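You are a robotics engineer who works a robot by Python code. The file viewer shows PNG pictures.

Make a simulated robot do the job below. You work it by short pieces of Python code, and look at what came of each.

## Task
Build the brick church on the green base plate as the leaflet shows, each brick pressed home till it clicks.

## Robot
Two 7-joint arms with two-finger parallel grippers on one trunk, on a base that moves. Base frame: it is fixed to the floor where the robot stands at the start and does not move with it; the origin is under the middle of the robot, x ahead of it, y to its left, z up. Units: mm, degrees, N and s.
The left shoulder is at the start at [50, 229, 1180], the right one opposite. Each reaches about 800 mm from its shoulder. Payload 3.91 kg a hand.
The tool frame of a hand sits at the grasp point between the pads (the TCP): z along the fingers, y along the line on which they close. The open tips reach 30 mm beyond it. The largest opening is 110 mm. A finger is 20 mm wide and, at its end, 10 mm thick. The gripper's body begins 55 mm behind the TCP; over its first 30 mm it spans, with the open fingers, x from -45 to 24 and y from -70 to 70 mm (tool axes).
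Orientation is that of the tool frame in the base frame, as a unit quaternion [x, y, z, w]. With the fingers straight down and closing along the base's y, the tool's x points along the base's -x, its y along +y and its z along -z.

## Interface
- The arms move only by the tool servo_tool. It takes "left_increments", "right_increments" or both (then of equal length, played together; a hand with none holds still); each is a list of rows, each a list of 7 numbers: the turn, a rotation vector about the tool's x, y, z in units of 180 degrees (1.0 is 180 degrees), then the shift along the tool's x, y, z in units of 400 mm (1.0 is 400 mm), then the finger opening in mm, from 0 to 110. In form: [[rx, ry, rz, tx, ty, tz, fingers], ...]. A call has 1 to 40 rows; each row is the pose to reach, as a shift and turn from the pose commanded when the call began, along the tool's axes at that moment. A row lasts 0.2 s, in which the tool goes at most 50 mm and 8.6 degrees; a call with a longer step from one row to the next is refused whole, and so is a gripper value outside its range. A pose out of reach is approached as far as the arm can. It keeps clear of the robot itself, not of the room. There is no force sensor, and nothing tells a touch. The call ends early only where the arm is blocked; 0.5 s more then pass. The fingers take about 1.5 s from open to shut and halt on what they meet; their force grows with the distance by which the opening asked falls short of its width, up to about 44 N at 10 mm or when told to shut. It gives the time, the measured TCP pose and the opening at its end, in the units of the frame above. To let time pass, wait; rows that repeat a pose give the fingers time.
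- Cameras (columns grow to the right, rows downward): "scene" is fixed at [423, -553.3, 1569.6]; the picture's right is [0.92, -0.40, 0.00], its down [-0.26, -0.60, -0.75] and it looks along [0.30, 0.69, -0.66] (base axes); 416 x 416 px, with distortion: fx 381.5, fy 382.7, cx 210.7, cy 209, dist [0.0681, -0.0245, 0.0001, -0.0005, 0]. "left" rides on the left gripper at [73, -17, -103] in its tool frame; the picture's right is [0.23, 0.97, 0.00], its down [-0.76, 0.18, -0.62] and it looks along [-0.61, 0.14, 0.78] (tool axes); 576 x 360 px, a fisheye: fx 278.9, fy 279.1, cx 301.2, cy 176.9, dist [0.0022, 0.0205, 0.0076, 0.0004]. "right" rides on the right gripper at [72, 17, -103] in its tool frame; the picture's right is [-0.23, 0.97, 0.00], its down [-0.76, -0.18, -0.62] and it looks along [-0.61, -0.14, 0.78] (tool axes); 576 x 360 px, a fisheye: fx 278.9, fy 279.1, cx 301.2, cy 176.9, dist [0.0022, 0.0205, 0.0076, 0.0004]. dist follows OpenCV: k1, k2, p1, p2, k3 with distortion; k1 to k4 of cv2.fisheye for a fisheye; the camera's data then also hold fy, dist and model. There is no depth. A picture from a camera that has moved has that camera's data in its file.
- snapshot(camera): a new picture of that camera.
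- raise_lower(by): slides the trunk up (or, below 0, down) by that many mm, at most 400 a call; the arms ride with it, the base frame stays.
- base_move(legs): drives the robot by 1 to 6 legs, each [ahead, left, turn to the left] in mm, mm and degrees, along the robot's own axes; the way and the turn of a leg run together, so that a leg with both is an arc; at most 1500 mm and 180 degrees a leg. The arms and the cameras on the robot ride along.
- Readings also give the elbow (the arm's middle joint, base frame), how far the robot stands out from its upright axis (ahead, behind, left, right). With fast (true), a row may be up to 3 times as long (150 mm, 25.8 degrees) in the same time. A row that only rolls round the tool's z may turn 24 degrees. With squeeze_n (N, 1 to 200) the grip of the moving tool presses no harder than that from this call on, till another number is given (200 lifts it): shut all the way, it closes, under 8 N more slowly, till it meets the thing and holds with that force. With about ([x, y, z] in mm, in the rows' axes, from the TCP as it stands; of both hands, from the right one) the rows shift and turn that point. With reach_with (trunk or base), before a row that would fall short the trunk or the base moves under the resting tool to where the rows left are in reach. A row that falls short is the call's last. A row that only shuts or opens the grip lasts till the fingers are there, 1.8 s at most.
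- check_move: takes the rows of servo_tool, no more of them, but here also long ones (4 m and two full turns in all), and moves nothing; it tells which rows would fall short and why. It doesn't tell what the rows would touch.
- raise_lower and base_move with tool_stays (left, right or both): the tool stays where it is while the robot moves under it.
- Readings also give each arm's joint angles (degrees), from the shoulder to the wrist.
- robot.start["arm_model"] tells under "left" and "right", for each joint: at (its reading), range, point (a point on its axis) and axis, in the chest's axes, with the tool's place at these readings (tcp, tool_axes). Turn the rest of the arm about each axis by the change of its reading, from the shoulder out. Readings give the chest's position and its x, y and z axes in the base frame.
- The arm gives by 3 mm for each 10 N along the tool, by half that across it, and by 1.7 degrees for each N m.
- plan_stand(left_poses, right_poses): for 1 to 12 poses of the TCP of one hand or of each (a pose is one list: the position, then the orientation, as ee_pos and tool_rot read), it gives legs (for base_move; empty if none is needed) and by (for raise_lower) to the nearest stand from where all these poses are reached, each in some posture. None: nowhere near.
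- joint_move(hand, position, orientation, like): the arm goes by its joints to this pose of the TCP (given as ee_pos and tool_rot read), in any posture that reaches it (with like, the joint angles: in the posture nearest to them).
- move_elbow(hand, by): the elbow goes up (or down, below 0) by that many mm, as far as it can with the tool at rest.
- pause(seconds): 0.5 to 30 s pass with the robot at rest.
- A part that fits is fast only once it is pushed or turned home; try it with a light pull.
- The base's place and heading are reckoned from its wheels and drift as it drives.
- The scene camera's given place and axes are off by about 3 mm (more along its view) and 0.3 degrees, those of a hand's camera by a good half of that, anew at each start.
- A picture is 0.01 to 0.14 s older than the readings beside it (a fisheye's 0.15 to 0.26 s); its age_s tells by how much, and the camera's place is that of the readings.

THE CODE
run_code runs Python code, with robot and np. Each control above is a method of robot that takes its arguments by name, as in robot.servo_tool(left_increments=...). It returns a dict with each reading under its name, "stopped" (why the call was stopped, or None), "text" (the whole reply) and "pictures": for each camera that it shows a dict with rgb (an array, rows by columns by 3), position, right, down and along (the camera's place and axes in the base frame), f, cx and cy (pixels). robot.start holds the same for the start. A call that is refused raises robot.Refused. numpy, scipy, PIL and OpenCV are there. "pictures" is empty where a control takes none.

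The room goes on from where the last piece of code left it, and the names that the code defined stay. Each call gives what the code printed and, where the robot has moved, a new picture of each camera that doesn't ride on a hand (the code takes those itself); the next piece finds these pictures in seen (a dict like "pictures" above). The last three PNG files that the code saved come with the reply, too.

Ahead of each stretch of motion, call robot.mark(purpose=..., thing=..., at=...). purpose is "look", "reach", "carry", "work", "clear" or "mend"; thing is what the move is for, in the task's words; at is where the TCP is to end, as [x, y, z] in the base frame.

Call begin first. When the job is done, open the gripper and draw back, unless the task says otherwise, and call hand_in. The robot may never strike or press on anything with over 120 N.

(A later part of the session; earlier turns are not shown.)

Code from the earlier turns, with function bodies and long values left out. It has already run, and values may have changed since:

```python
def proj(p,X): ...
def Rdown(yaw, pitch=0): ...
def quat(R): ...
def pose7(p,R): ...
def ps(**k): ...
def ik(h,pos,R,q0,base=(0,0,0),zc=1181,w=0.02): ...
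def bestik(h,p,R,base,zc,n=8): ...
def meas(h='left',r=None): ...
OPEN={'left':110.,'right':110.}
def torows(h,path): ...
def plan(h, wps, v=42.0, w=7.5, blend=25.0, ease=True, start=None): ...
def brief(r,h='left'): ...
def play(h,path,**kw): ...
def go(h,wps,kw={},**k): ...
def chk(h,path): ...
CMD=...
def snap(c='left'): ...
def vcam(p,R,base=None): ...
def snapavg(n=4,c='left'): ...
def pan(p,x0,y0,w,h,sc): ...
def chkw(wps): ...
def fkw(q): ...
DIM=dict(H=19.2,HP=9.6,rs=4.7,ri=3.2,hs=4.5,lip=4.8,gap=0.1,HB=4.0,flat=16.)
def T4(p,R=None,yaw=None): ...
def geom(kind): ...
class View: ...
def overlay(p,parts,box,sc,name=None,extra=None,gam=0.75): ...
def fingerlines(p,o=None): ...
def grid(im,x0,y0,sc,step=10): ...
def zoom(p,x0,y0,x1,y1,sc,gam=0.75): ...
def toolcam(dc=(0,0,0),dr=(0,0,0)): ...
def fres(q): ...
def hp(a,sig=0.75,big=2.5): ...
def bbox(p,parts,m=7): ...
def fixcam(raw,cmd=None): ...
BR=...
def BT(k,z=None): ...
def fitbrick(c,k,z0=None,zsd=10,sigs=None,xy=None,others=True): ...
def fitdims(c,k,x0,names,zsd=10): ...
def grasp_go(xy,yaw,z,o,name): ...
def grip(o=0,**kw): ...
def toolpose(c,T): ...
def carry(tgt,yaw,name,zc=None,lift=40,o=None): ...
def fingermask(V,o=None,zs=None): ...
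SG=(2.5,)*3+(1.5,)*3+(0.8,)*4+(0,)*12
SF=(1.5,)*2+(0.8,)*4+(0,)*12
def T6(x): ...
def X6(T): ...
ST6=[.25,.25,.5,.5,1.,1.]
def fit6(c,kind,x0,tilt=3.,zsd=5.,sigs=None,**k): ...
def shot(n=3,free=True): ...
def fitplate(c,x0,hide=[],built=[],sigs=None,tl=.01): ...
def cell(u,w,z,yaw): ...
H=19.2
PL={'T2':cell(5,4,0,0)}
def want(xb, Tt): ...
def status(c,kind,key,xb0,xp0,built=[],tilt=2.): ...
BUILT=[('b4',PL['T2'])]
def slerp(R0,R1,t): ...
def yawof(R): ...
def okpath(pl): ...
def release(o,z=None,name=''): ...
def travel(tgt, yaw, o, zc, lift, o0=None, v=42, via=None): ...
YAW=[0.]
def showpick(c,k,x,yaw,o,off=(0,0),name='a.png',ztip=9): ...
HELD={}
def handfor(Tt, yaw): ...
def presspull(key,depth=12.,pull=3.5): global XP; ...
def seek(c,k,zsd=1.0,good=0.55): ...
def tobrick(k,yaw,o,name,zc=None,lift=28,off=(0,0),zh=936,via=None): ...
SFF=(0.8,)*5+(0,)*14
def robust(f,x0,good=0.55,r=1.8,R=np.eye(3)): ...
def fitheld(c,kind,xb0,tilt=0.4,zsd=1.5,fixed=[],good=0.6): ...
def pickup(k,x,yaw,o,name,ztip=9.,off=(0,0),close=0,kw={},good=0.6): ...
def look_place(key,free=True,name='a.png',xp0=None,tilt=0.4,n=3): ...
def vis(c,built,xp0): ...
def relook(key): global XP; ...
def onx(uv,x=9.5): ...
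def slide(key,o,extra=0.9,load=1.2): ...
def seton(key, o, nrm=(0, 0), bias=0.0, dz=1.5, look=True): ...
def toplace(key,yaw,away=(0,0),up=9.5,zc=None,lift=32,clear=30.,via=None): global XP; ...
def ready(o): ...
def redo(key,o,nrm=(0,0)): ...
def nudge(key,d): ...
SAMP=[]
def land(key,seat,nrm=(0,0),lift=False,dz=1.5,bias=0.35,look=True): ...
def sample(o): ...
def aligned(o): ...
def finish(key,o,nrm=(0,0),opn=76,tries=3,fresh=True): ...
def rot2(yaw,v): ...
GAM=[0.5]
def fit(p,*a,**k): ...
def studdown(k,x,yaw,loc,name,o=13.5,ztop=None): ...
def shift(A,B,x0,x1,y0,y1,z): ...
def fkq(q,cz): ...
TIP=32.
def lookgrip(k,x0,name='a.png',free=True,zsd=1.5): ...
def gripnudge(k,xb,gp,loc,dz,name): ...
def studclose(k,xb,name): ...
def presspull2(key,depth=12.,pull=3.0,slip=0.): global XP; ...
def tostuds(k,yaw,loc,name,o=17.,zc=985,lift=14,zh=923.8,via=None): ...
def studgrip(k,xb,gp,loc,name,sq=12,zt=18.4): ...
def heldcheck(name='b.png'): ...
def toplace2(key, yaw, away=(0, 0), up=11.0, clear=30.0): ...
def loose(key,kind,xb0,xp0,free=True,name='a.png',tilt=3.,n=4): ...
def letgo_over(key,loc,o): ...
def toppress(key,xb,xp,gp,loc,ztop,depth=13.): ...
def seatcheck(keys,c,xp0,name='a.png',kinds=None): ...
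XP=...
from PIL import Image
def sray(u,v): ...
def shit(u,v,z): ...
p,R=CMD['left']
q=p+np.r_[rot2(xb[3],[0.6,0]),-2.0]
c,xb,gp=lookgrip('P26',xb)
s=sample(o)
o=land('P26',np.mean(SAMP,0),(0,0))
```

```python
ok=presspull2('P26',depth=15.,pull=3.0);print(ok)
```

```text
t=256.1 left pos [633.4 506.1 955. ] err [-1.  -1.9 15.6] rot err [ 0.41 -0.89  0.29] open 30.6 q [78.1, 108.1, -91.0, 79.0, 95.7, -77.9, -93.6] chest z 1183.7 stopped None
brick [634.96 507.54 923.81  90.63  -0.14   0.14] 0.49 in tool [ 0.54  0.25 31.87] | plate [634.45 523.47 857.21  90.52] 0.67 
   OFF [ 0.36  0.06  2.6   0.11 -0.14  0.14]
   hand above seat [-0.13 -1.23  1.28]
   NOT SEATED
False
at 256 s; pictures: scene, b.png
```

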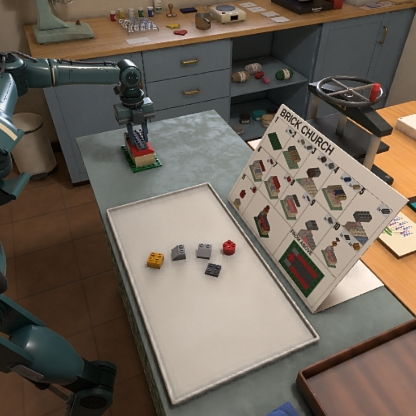

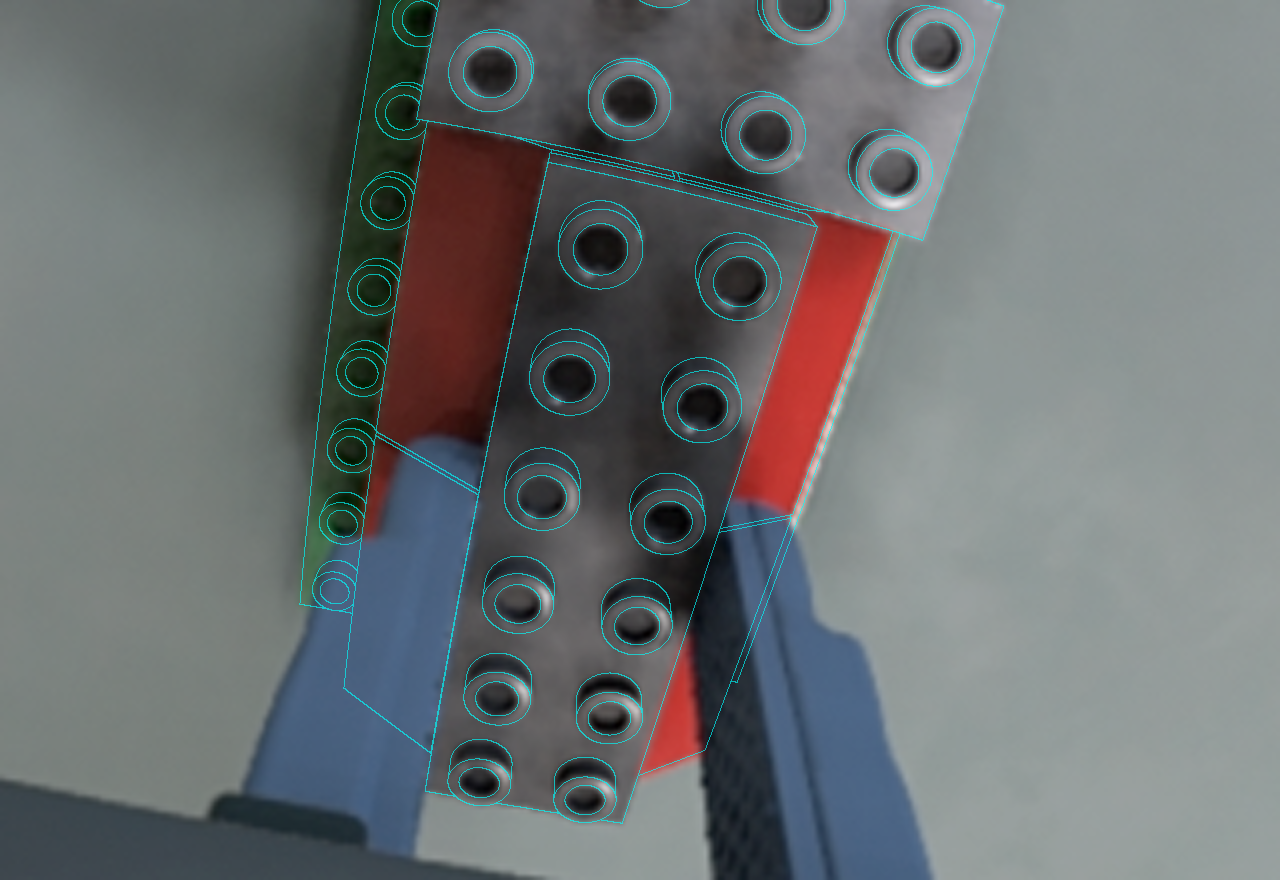

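```python
ok=presspull2('P26',depth=20.,pull=3.0);print(ok)
```

```text
t=257.0 left pos [633.7 507.2 954.6] err [-0.7 -0.8 20.2] rot err [ 0.49 -0.97  0.13] open 30.7 q [78.0, 107.9, -91.2, 78.8, 95.8, -77.7, -93.7] chest z 1183.5 stopped None
brick [635.11 508.63 924.41  90.53  -0.65   0.22] 0.49 in tool [ 0.6   0.31 30.61] | plate [634.62 524.6  858.13  90.47] 0.67 
   OFF [ 0.36  0.02  2.28  0.06 -0.64  0.21]
   hand above seat [-0.04 -0.25  0.62]
   NOT SEATED
False
at 257 s; pictures: scene, b.png
```

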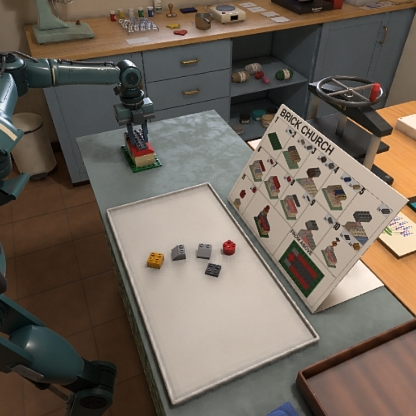

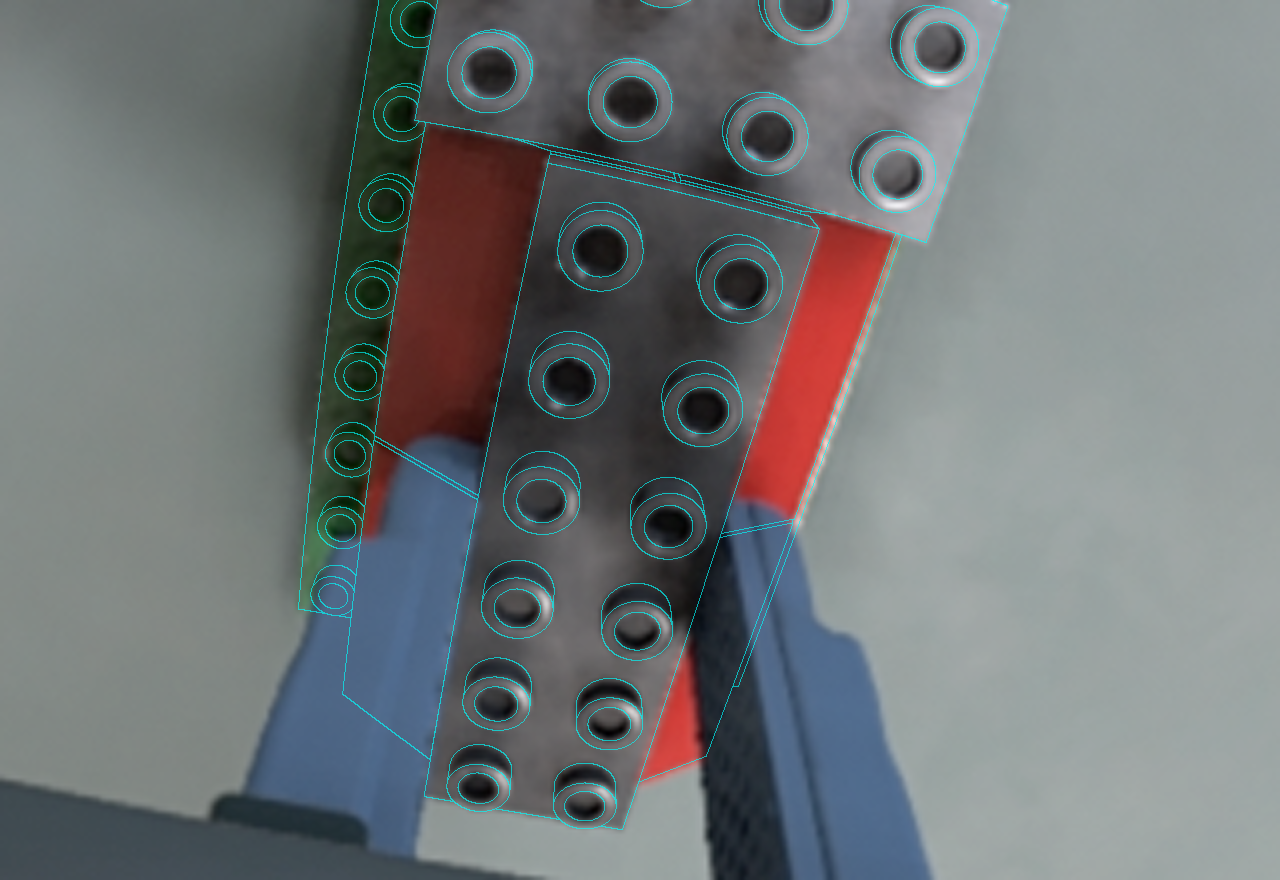

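```python
seat=HELD['seat'].copy();R=HELD['R'];z0=seat+[0,0,1.2]
robot.mark(purpose='work',thing='let go and put the fingertips on top to press: dark grey 2x6 plate',at=(z0+[0,0,19]).round(1).tolist())
play('left',[(seat-[0,0,8],R,0),(z0,R,0),(z0,R,38),(z0+[0,0,8],R,38),(z0+[0,0,18],R,38),(z0+[0,0,21],R,18),(z0+[0,0,19],R,0)])
xp0=np.array([634.6,524.5,857.,90.5,0,0]);xb0=X6(T6(xp0)@PL['P26']);xb0[2]+=3.0
c,xb,xp,o,gp=loose('P26','p6',xb0,xp0,tilt=1.5)
```

```text
t=258.9 left pos [634.8 508.3 973. ] err [ 0.4  0.3 -1.6] rot err [ 0.08 -0.24  0.13] open 0.0 q [77.7, 108.8, -86.8, 79.6, 95.3, -82.2, -93.4] chest z 1183.2 stopped None
brick [634.85 508.41 922.38  90.4   -1.18   0.93] 0.42 | plate [634.41 524.65 856.08  90.63] 0.59 
   OFF [ 0.26 -0.25  2.3  -0.23 -1.18  0.92] tips in brick [-0.73 -0.09 20.2 ]
at 259 s; pictures: scene, a.png
```

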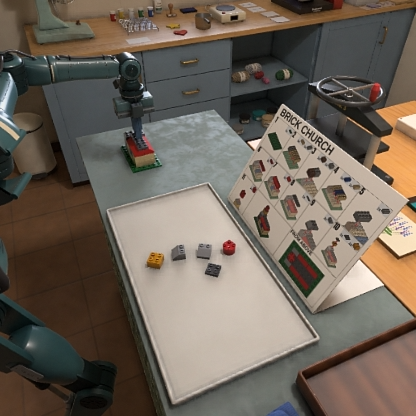

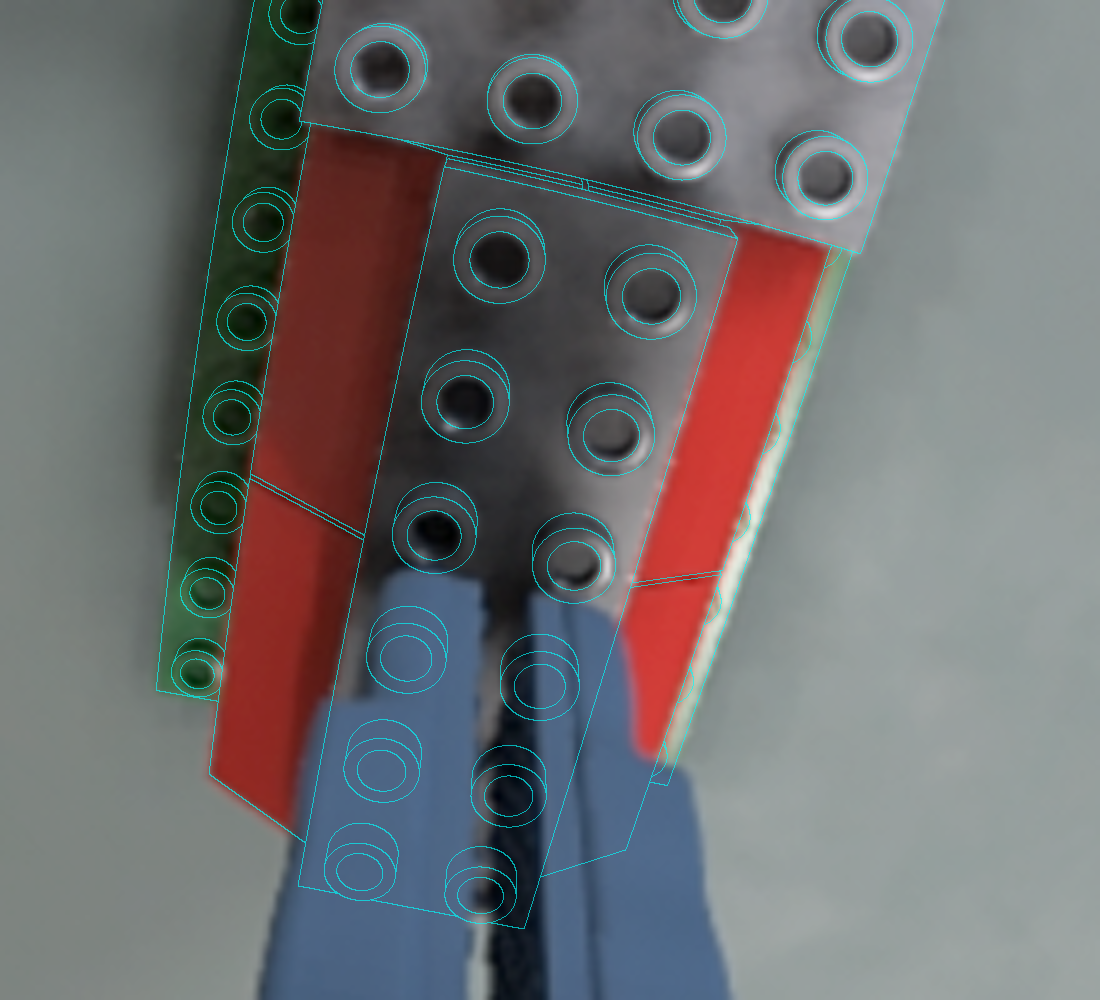

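```python
c,xb,xp,o,gp=toppress('P26',xb,xp,gp,(0,0),3*H+6.4+4.45,depth=19.)
```

```text
t=261.0 left pos [633.8 508.3 964.6] err [-0.5 -0.4 19.6] rot err [ 0.17 -0.97  0.13] open 0.0 q [77.1, 108.2, -88.9, 78.4, 96.3, -79.2, -94.3] chest z 1183.9 stopped None
brick [635.13 507.92 921.54  90.36  -1.68   1.36] 0.5 | plate [634.55 524.34 857.76  90.52] 0.64 
   OFF [ 0.44 -0.43 -0.22 -0.15 -1.68  1.35] tips in brick [ 0.3  -0.08 11.54]
   hand above seat [ 0.09 -0.3   1.02]
at 261 s; pictures: scene, a.png
```

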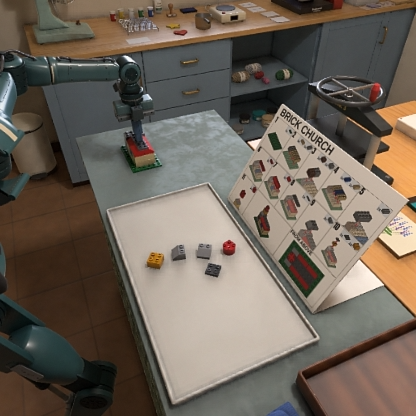

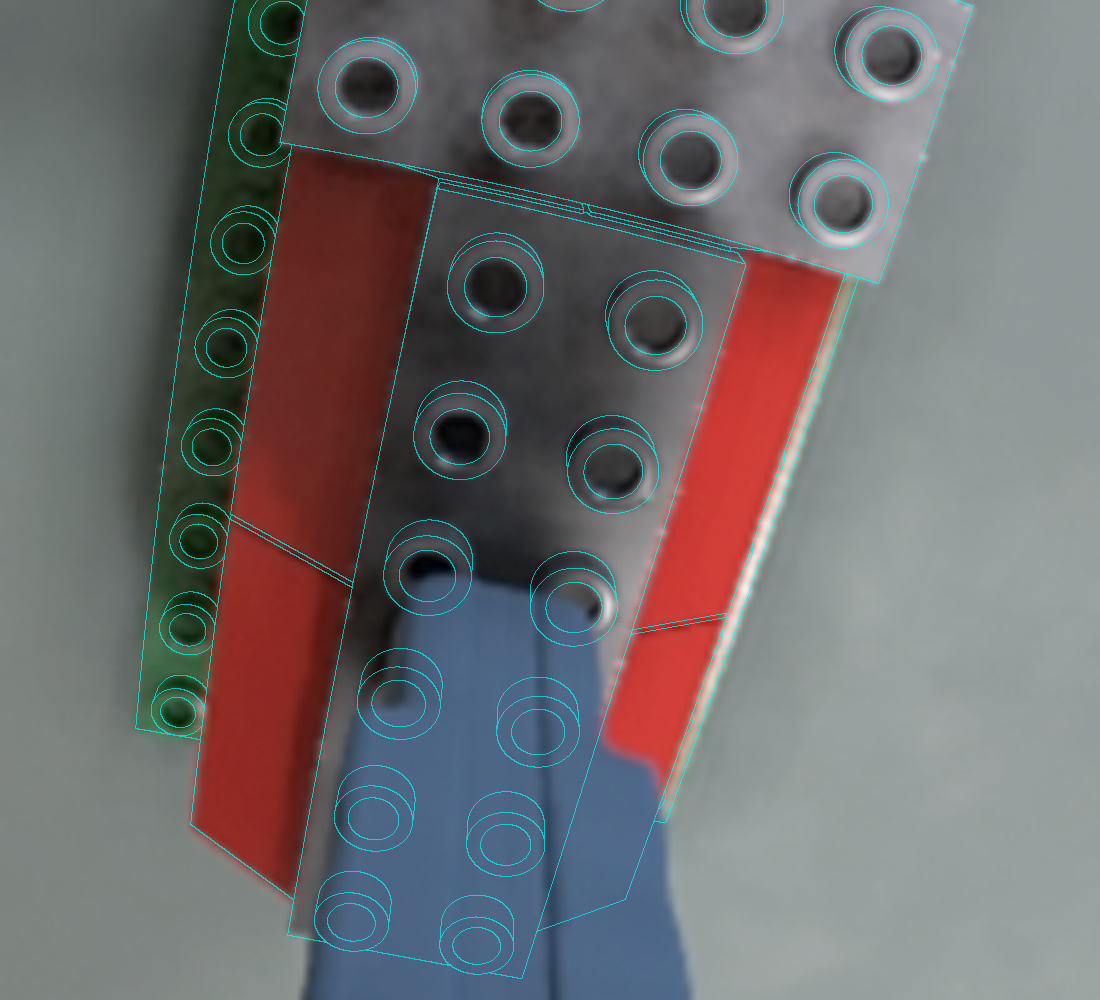

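```python
s=HELD['seat'].copy();R=CMD['left'][1]
robot.mark(purpose='clear',thing='dark grey 2x6 plate',at=(s+[0,0,14]).round(1).tolist())
play('left',[(s-[0,0,10],R,0),(s+[0,0,0],R,0),(s+[0,0,7],R,12),(s+[0,0,12],R,30),(s+[0,0,14],R,43)])
BUILT.append(('p6',PL['P26']))
c=shot(5);xp=seatcheck(['P26','G1'],c,np.array([634.5,524.5,857.,90.5,0,0]))
```

```text
t=262.3 left pos [635.  508.3 978.9] err [ 0.7 -0.4  0.9] rot err [-0.16  0.16  0.21] open 43.3 q [76.8, 108.6, -85.5, 78.8, 95.8, -83.1, -94.1] chest z 1184.1 stopped None
plate [636.18 524.11 857.8   90.82] 0.52
   P26 height -0.03 tilts [0.24 0.36] sd [0.04 0.13 0.07] 0.5
   G1 height -0.16 tilts [-0.09  0.07] sd [0.07 0.05 0.05] 0.76
at 262 s; pictures: scene, a.png
```

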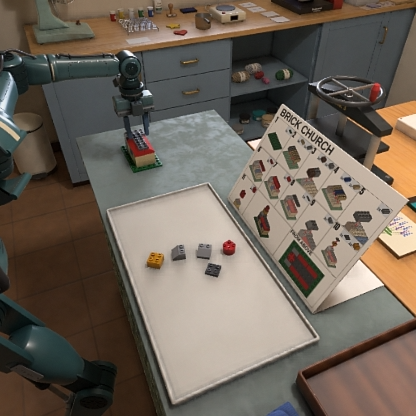

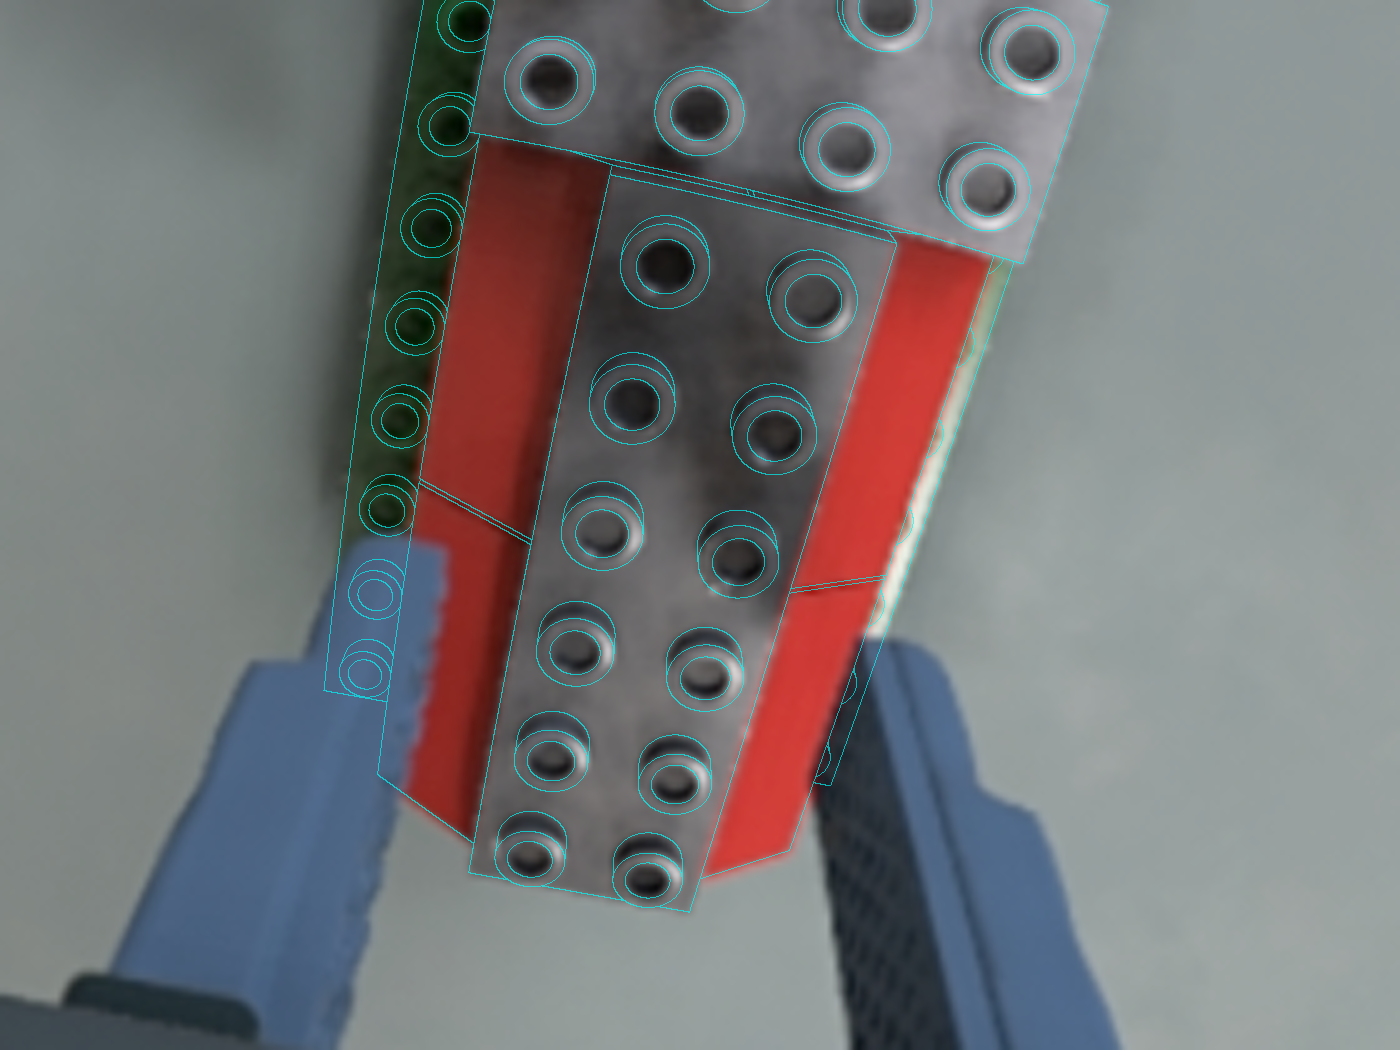

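```python
XP[:4]=[634.55,524.5,857.,90.55]
YAW[0]=yawof(CMD['left'][1])
out=tostuds('GS1',-123.3,(0,4),'grey 2x2 slope (back)',o=44.,lift=2,zh=922.)
if out: c,xb,gp=out
```

```text
t=266.2 left pos [663.6  40.7 922.9] err [-0.1 -0.2  0.9] rot err [ 0.01 -0.26  0.27] open 43.3 q [77.3, 58.6, -86.2, 104.2, 81.7, -84.9, -52.1] chest z 1179.5 stopped None
brick [658.19  35.27 861.99 -33.44  -0.63  -0.1 ] 0.51 tips in brick [ 1.6   7.55 28.09] fk [664.4  40.3 921.4]
at 266 s; pictures: scene, a.png
```

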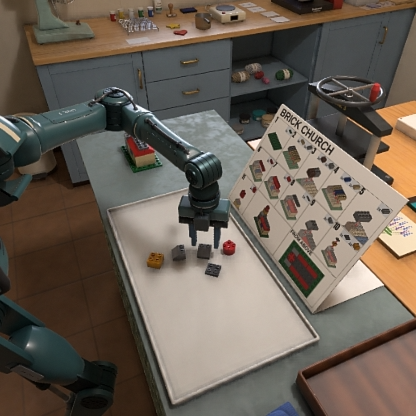

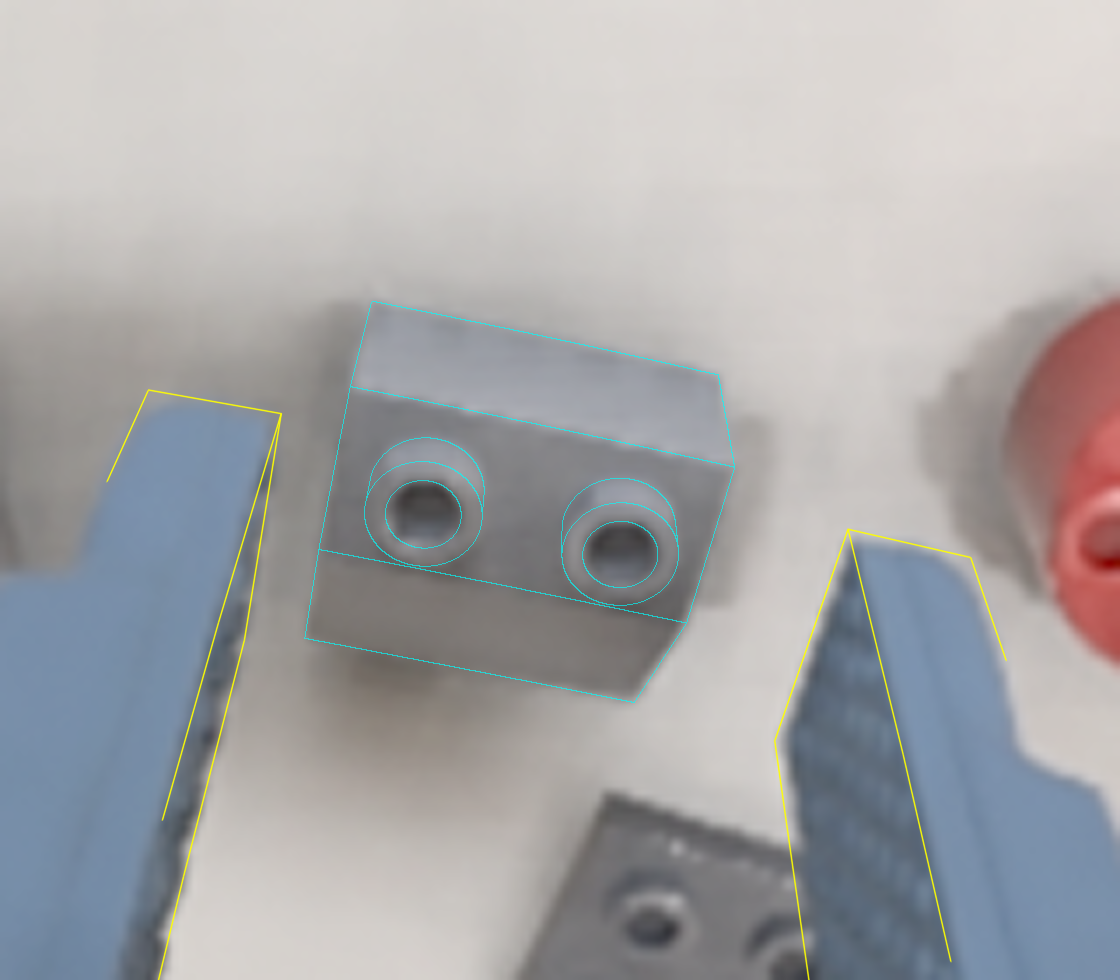

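```python
print(CMD['left'][0],OPEN['left'],list(BR),len(BUILT))
def sidegrip(k,xb,gp,loc,zt,name,kw={}):
    p,R=CMD['left'];d=rot2(xb[3],np.array(loc)-gp[:2]);z0=p[2]-gp[2];o=OPEN['left']
    dy=(xb[3]-YAW[0]+45)%90-45;YAW[0]+=dy;R1=Rdown(YAW[0]);q=np.r_[p[:2]+d,z0+zt]
    robot.mark(purpose='reach',thing=name,at=q.round(1).tolist())
    n_=max(2,int(np.ceil((gp[2]-zt)/4.5)));zs=np.linspace(gp[2],zt,n_+1)[1:]
    rows=[(np.r_[p[:2]+d*min(1,(i+1)/1.5),z0+z],R1,o) for i,z in enumerate(zs)]+[(q,R1,0)]
    play('left',rows,**kw);c,xb,gp=lookgrip(k,xb)
    HELD.update(k=k,kind=BR[k][0],HT=toolpose(c,T6(xb)),name=name,c=c,xb=xb);HELD.pop('xp',None);print(HELD['HT'].round(3));return c,xb,gp
assert np.linalg.norm(CMD['left'][0]-[663.7,40.9,922])<1 and 'GS1' in BR
c,xb,gp=lookgrip('GS1',xb)
c,xb,gp=sidegrip('GS1',xb,gp,(0,4),13.6,'grey 2x2 slope (back)')
```

```text
[663.71276462  40.92668108 922.        ] 44.0 ['OR', 'GS1', 'GS2', 'P22', 'RD'] 15
brick [658.21  35.32 862.07 -33.42  -0.6   -0.09] 0.51 tips in brick [ 1.61  7.52 28.01] fk [664.4  40.3 921.4]
t=267.8 left pos [661.2  40.  907.2] err [ 0.8  1.1 -0.4] rot err [ 0.16 -0.05 -0.11] open 30.3 q [75.6, 58.2, -86.8, 104.1, 80.2, -83.2, -51.9] chest z 1179.5 stopped None
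brick [658.    35.13 865.27 -33.27  -0.6    0.25] 0.5 tips in brick [-0.07  4.44 10.38] fk [661.5  39.  906.3]
[[ 0.005  1.     0.013 -4.576]
 [ 1.    -0.005  0.004  0.045]
 [ 0.004  0.013 -1.    42.317]
 [ 0.     0.     0.     1.   ]]
at 268 s; pictures: scene, a.png
```

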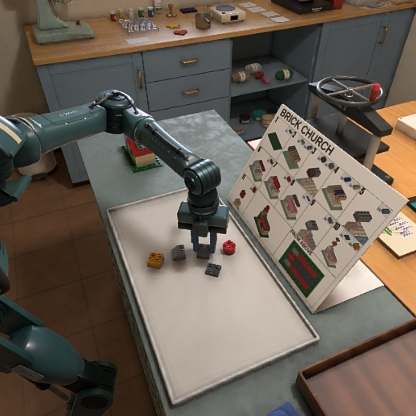

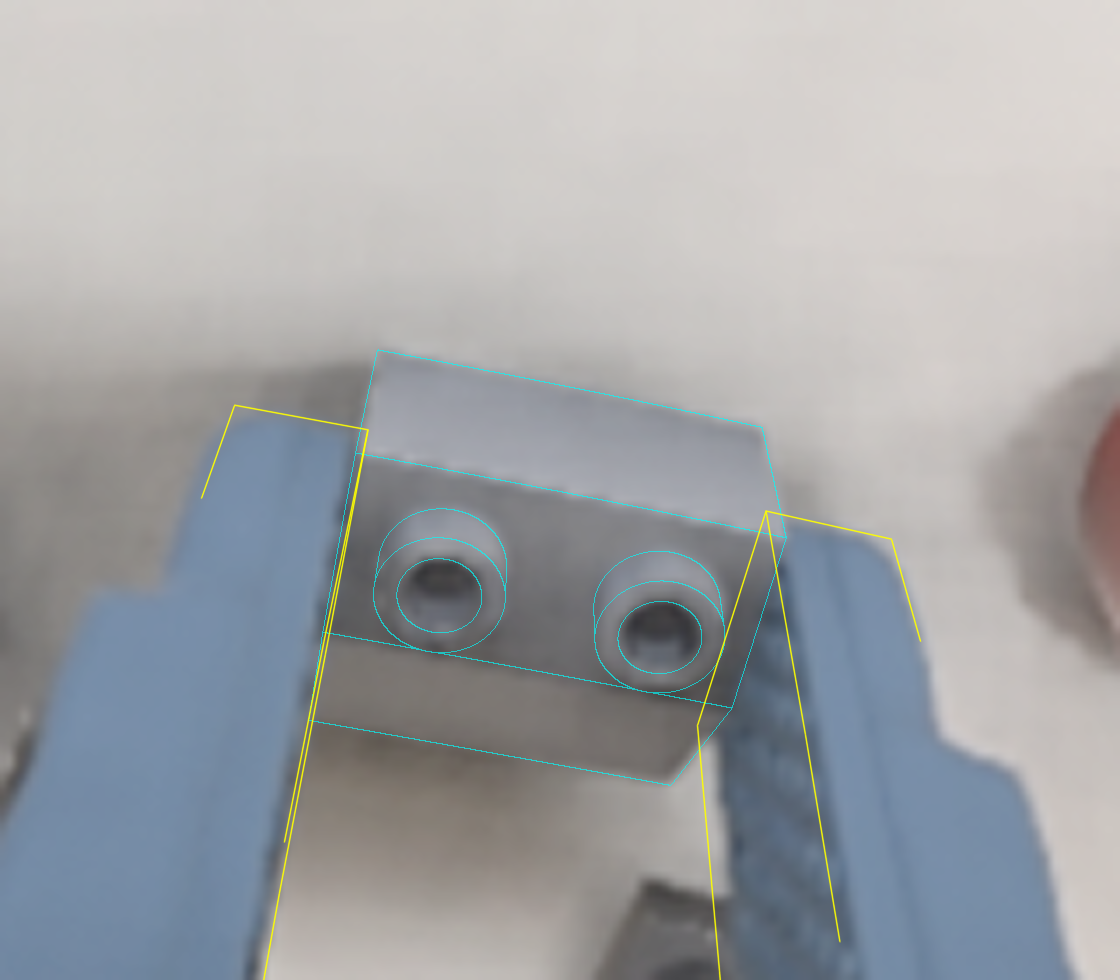

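```python
c=shot(8)
for z in (860,862,864,866):
    x0=xb.copy();cp=np.array(c['position']);x0[:3]=cp+(xb[:3]+[0,0,15]-cp)*(z+15-cp[2])/(xb[2]+15-cp[2])-[0,0,15];x0[4:]=0
    x,inf=fit(c,lambda x:[('s2',T6(x))],x0,ST6,prior=[10,10,10,10,.4,.4],sigs=SFF)
    print(z,x.round(2),round(inf['expl'],3),inf['sd'].round(2),(np.linalg.inv(toolpose(c,T6(x)))@[0,0,TIP,1])[:3].round(2))
```

```text
860 [658.05  35.34 865.69 -33.42  -0.6    0.23] 0.512 [0.1  0.14 0.23 0.19 0.14 0.26] [-0.    4.24  9.95]
862 [658.27  35.91 866.88 -33.29  -0.52   0.3 ] 0.508 [0.11 0.13 0.22 0.2  0.14 0.28] [0.13 3.66 8.75]
864 [658.21  36.21 867.3  -33.63  -0.52   0.61] 0.508 [0.1  0.14 0.23 0.21 0.14 0.27] [0.28 3.45 8.33]
866 [658.12  35.58 866.19 -33.39  -0.59   0.34] 0.508 [0.1  0.14 0.23 0.2  0.14 0.27] [0.06 4.01 9.45]
at 268 s; pictures: none, as the robot has not moved
```

```python
print(GAM,SFF,SF,SG)
im=c['rgb'].astype(np.float32)[90:170,262:345];im=np.clip((im-50)/(215-50),0,1)*255
Image.fromarray(im.astype(np.uint8)).resize((83*14,80*14),Image.BICUBIC).save('a.png')
```

```text
[1.4] (0.8, 0.8, 0.8, 0.8, 0.8, 0, 0, 0, 0, 0, 0, 0, 0, 0, 0, 0, 0, 0, 0) (1.5, 1.5, 0.8, 0.8, 0.8, 0.8, 0, 0, 0, 0, 0, 0, 0, 0, 0, 0, 0, 0) (2.5, 2.5, 2.5, 1.5, 1.5, 1.5, 0.8, 0.8, 0.8, 0.8, 0, 0, 0, 0, 0, 0, 0, 0, 0, 0, 0, 0)
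at 268 s; pictures: a.png
```

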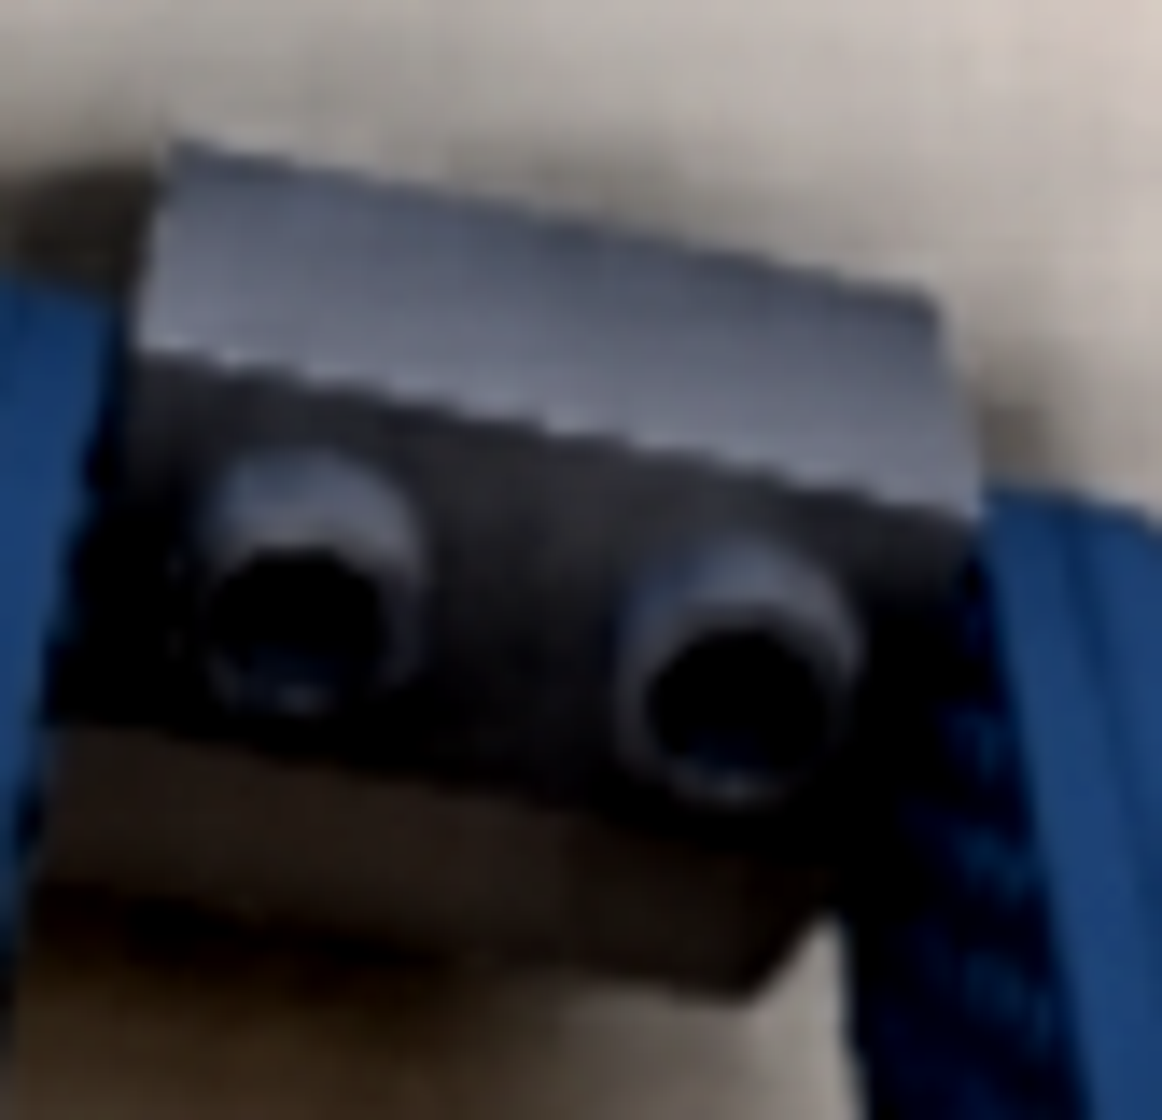

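```python
from scipy.optimize import least_squares
a=16-DIM['gap']
def px(u,v):return np.array([u/14+262-.5,v/14+90-.5])
obs=[([-a,a,0],px(168,135)),([a,a,0],px(935,292)),([-a,a,H],px(130,345)),([a,a,H],px(980,525)),([a,-a,DIM['lip']],px(750,1003)),([-8,8,H+4.45],px(293,620)),([8,8,H+4.45],px(737,708))]
def res(x,obs):
    T=T6(np.r_[x,-0.5,0.2]);return np.concatenate([proj(c,(T@np.r_[p,1])[:3]).ravel()-q for p,q in obs])
r=least_squares(res,xb[:4],args=(obs,));print(r.x.round(2),r.fun.round(2),(np.linalg.inv(toolpose(c,T6(np.r_[r.x,-.5,.2])))@[0,0,TIP,1])[:3].round(2))
for g_ in (0.5,1.0,1.4,2.2):
    GAM[0]=g_
    x,inf=fit(c,lambda x:[('s2',T6(x))],np.r_[r.x,-.5,.2],ST6,prior=[10,10,10,10,.4,.4],sigs=(0,)*14)
    print(g_,x.round(2),round(inf['expl'],3),(np.linalg.inv(toolpose(c,T6(x)))@[0,0,TIP,1])[:3].round(2))
GAM[0]=1.4
```

```text
[657.84  34.8  864.11 -33.64] [ 0.34  0.09  0.03  0.22 -0.05 -0.3   0.17 -0.75 -0.07  0.11  0.06  0.42 -0.44  0.25] [-0.14  4.81 11.53]
0.5 [657.83  34.74 864.66 -33.46  -0.84   0.31] 0.564 [-0.18  4.8  11.  ]
1.0 [657.83  34.75 864.54 -33.54  -0.72   0.31] 0.522 [-0.17  4.82 11.12]
1.4 [657.98  35.2  865.4  -33.52  -0.64   0.29] 0.507 [-0.04  4.39 10.25]
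2.2 [658.01  35.26 865.45 -33.56  -0.56   0.26] 0.466 [-0.03  4.33 10.18]
at 268 s; pictures: none, as the robot has not moved
```

```python
GAM[0]=0.7
p,R=CMD['left'];q=p+np.r_[rot2(xb[3],[0,-0.5]),2.6]
robot.mark(purpose='mend',thing='grey 2x2 slope (back): grip a little higher',at=q.round(1).tolist())
play('left',[(p,R,35),(q,R,35),(q,R,0)])
c,xb,gp=lookgrip('GS1',np.array([657.83,34.75,864.4,-33.5]))
HELD.update(HT=toolpose(c,T6(xb)),c=c,xb=xb);print(HELD['HT'].round(3))
```

```text
t=269.2 left pos [661.3  40.2 908.1] err [ 1.1  1.7 -2.1] rot err [ 0.16 -0.05 -0.11] open 30.3 q [75.8, 58.3, -86.7, 104.3, 80.4, -83.5, -51.9] chest z 1179.5 stopped None
brick [657.64  34.63 865.46 -33.57  -0.53   0.05] 0.51 tips in brick [-0.07  4.58 12.78] fk [661.   39.2 908.4]
[[-0.001  1.     0.013 -4.75 ]
 [ 1.     0.001 -0.     0.063]
 [-0.     0.013 -1.    44.717]
 [ 0.     0.     0.     1.   ]]
at 269 s; pictures: scene, a.png
```

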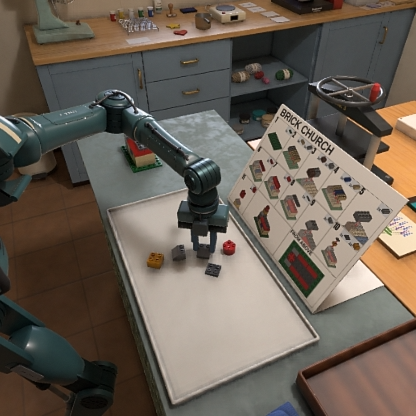

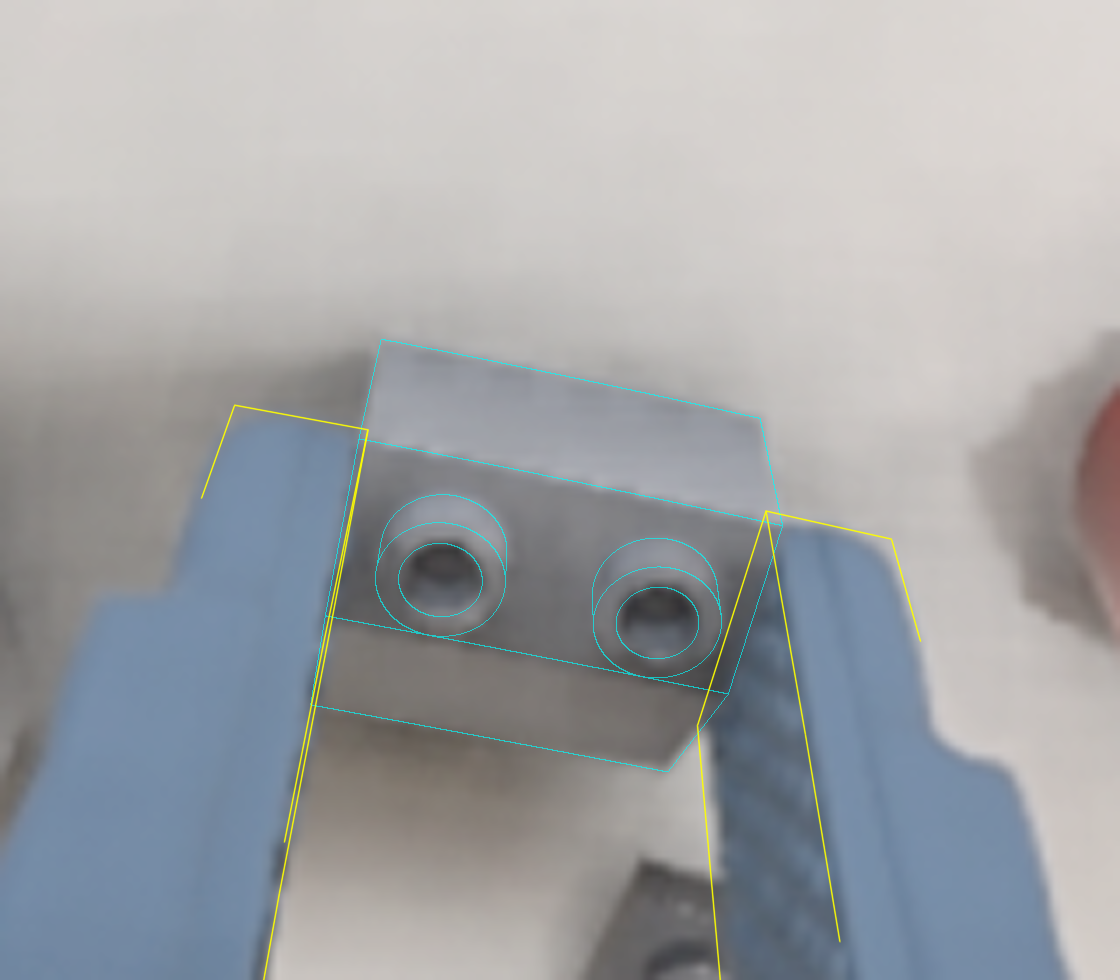

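```python
del BR['GS1']
o=toplace('GS1',0.,away=(0,1.5),up=9.5,clear=28.,lift=28)
print(HELD['good'])
```

```text
t=274.1 left pos [644.9 573.2 975.3] err [-0.4 -0.8  0.1] rot err [-0.23 -0.12 -0.16] open 30.3 q [76.3, 103.1, -86.0, 59.3, 97.6, -83.5, -18.4] chest z 1182.3 stopped None
brick [650.3  574.02 930.18  90.66  -1.08   0.38] 0.53 in tool [-4.86  0.12 45.04] | plate [636.61 525.55 856.18  90.9 ] 0.66 
   OFF [-1.52  0.22 10.   -0.25 -1.06  0.38]
True
at 274 s; pictures: scene, a.png
```

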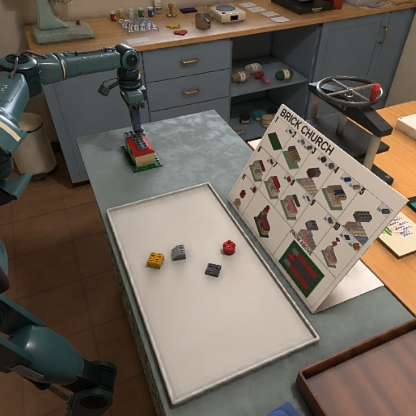

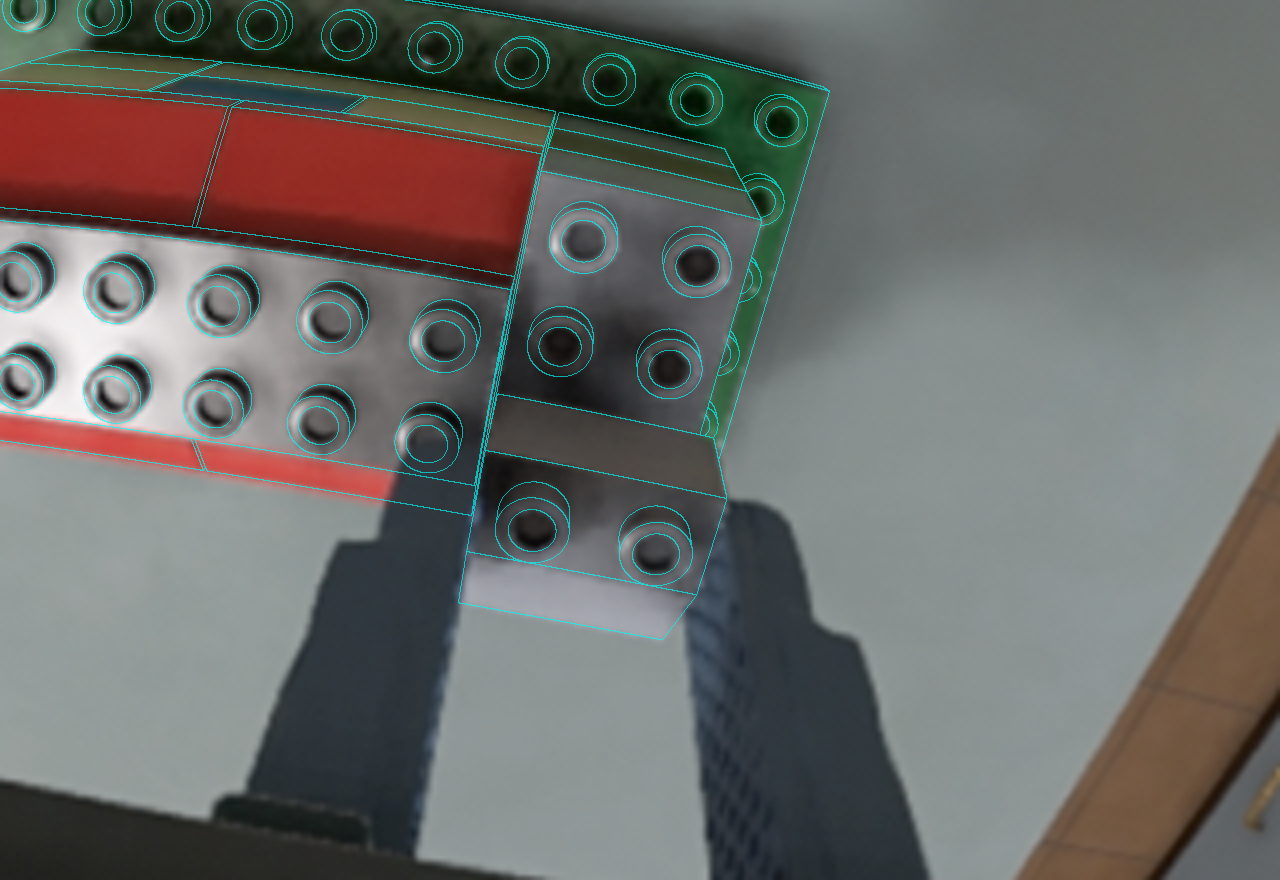

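```python
SAMP.clear();s=sample(o);s[2]+=0.5*(857.0-XP[2])
o=land('GS1',np.mean(SAMP,0),(0,-1),bias=0.15);print(aligned(o),HELD['good'])
```

```text
t=275.3 left pos [647.1 572.7 969.4] err [ 0.2 -0.9  2.3] rot err [ 0.   -0.46  0.06] open 30.3 q [76.0, 102.4, -87.1, 58.5, 98.4, -82.2, -18.2] chest z 1183.9 stopped None
brick [652.24 572.69 925.17  91.03  -1.29   0.46] 0.51 in tool [-4.41 -0.11 44.25] | plate [637.4  524.86 856.66  90.86] 0.65 
   OFF [-0.42 -0.41  4.51  0.17 -1.27  0.46]
   hand above seat [ 0.65 -0.88  3.77]
False True
at 275 s; pictures: scene, a.png
```

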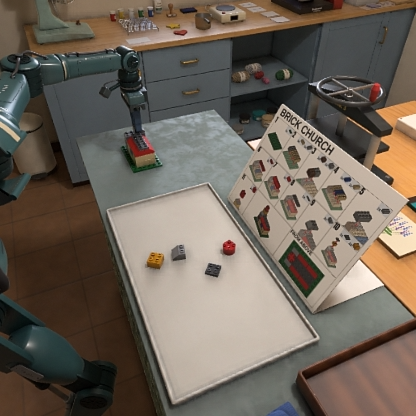

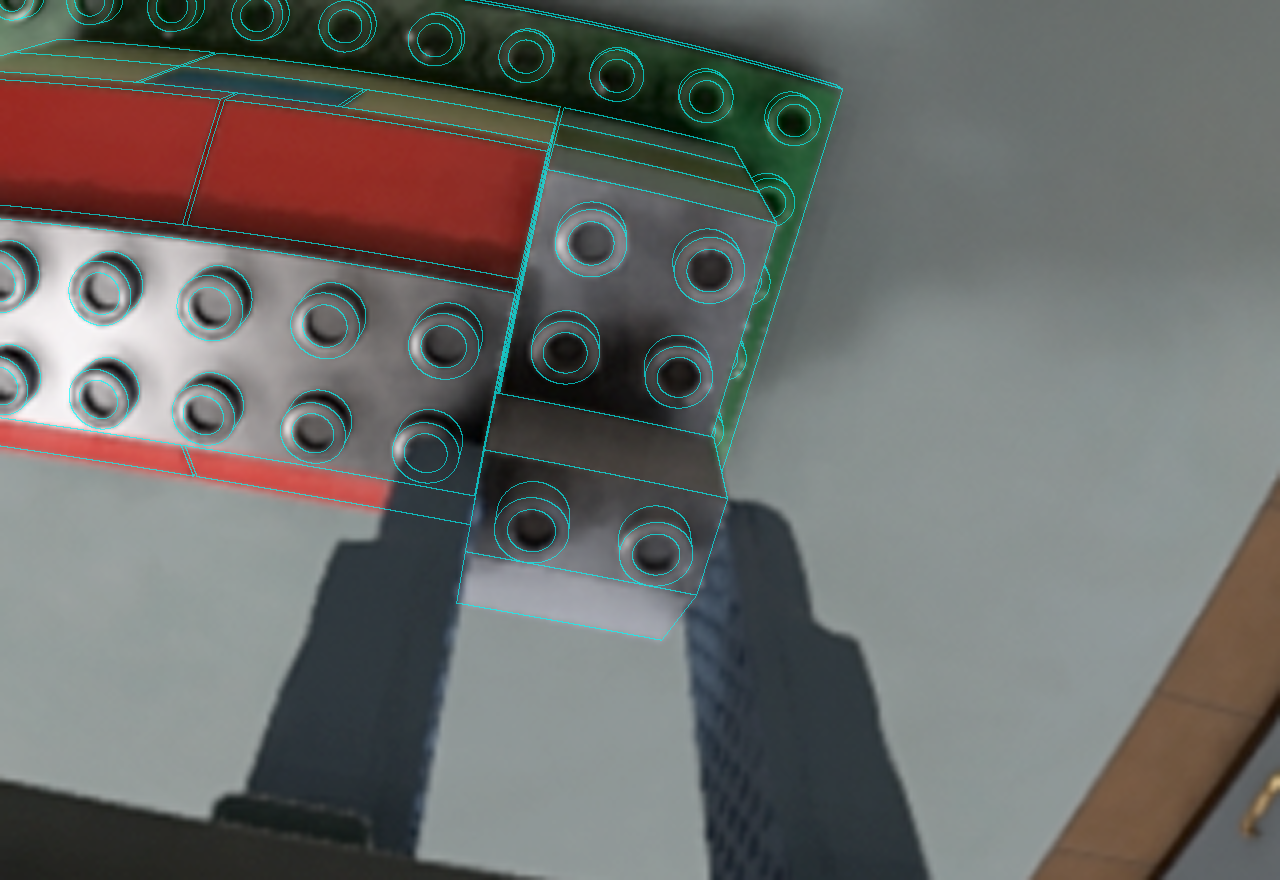

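```python
HELD['HT'][2,3]=44.7;HELD['HT'][0,3]=-4.65
ok=presspull2('GS1',depth=10.,pull=3.0);print(ok)
```

```text
t=276.4 left pos [647.3 573.4 967.7] err [ 0.4 -0.2 12.4] rot err [ 0.23 -0.57  0.17] open 30.3 q [75.8, 102.2, -87.9, 58.0, 99.1, -81.1, -18.5] chest z 1183.3 stopped None
brick [652.51 573.44 922.93  90.88  -1.42   0.09] 0.56 in tool [-4.71  0.04 44.72] | plate [637.28 525.46 858.13  90.9 ] 0.66 
   OFF [ 0.   -0.27  0.8  -0.02 -1.41  0.09]
   hand above seat [ 0.47 -0.47  2.34]
t=277.5 left pos [647.4 573.8 968.2] err [ 0.5  0.2 -1.5] rot err [ 0.   -0.11  0.06] open 30.3 q [75.6, 102.4, -86.8, 58.6, 98.4, -82.2, -18.1] chest z 1184.4 stopped None
brick [652.92 573.71 923.99  90.61  -0.98   0.32] 0.56 in tool [-4.82  0.03 44.85] | plate [637.38 525.74 859.66  90.75] 0.66 
   OFF [ 0.18 -0.25  0.34 -0.14 -0.98  0.31]
   hand above seat [ 1.13 -0.04  2.18]
   FAST
True
at 278 s; pictures: scene, b.png, a.png
```

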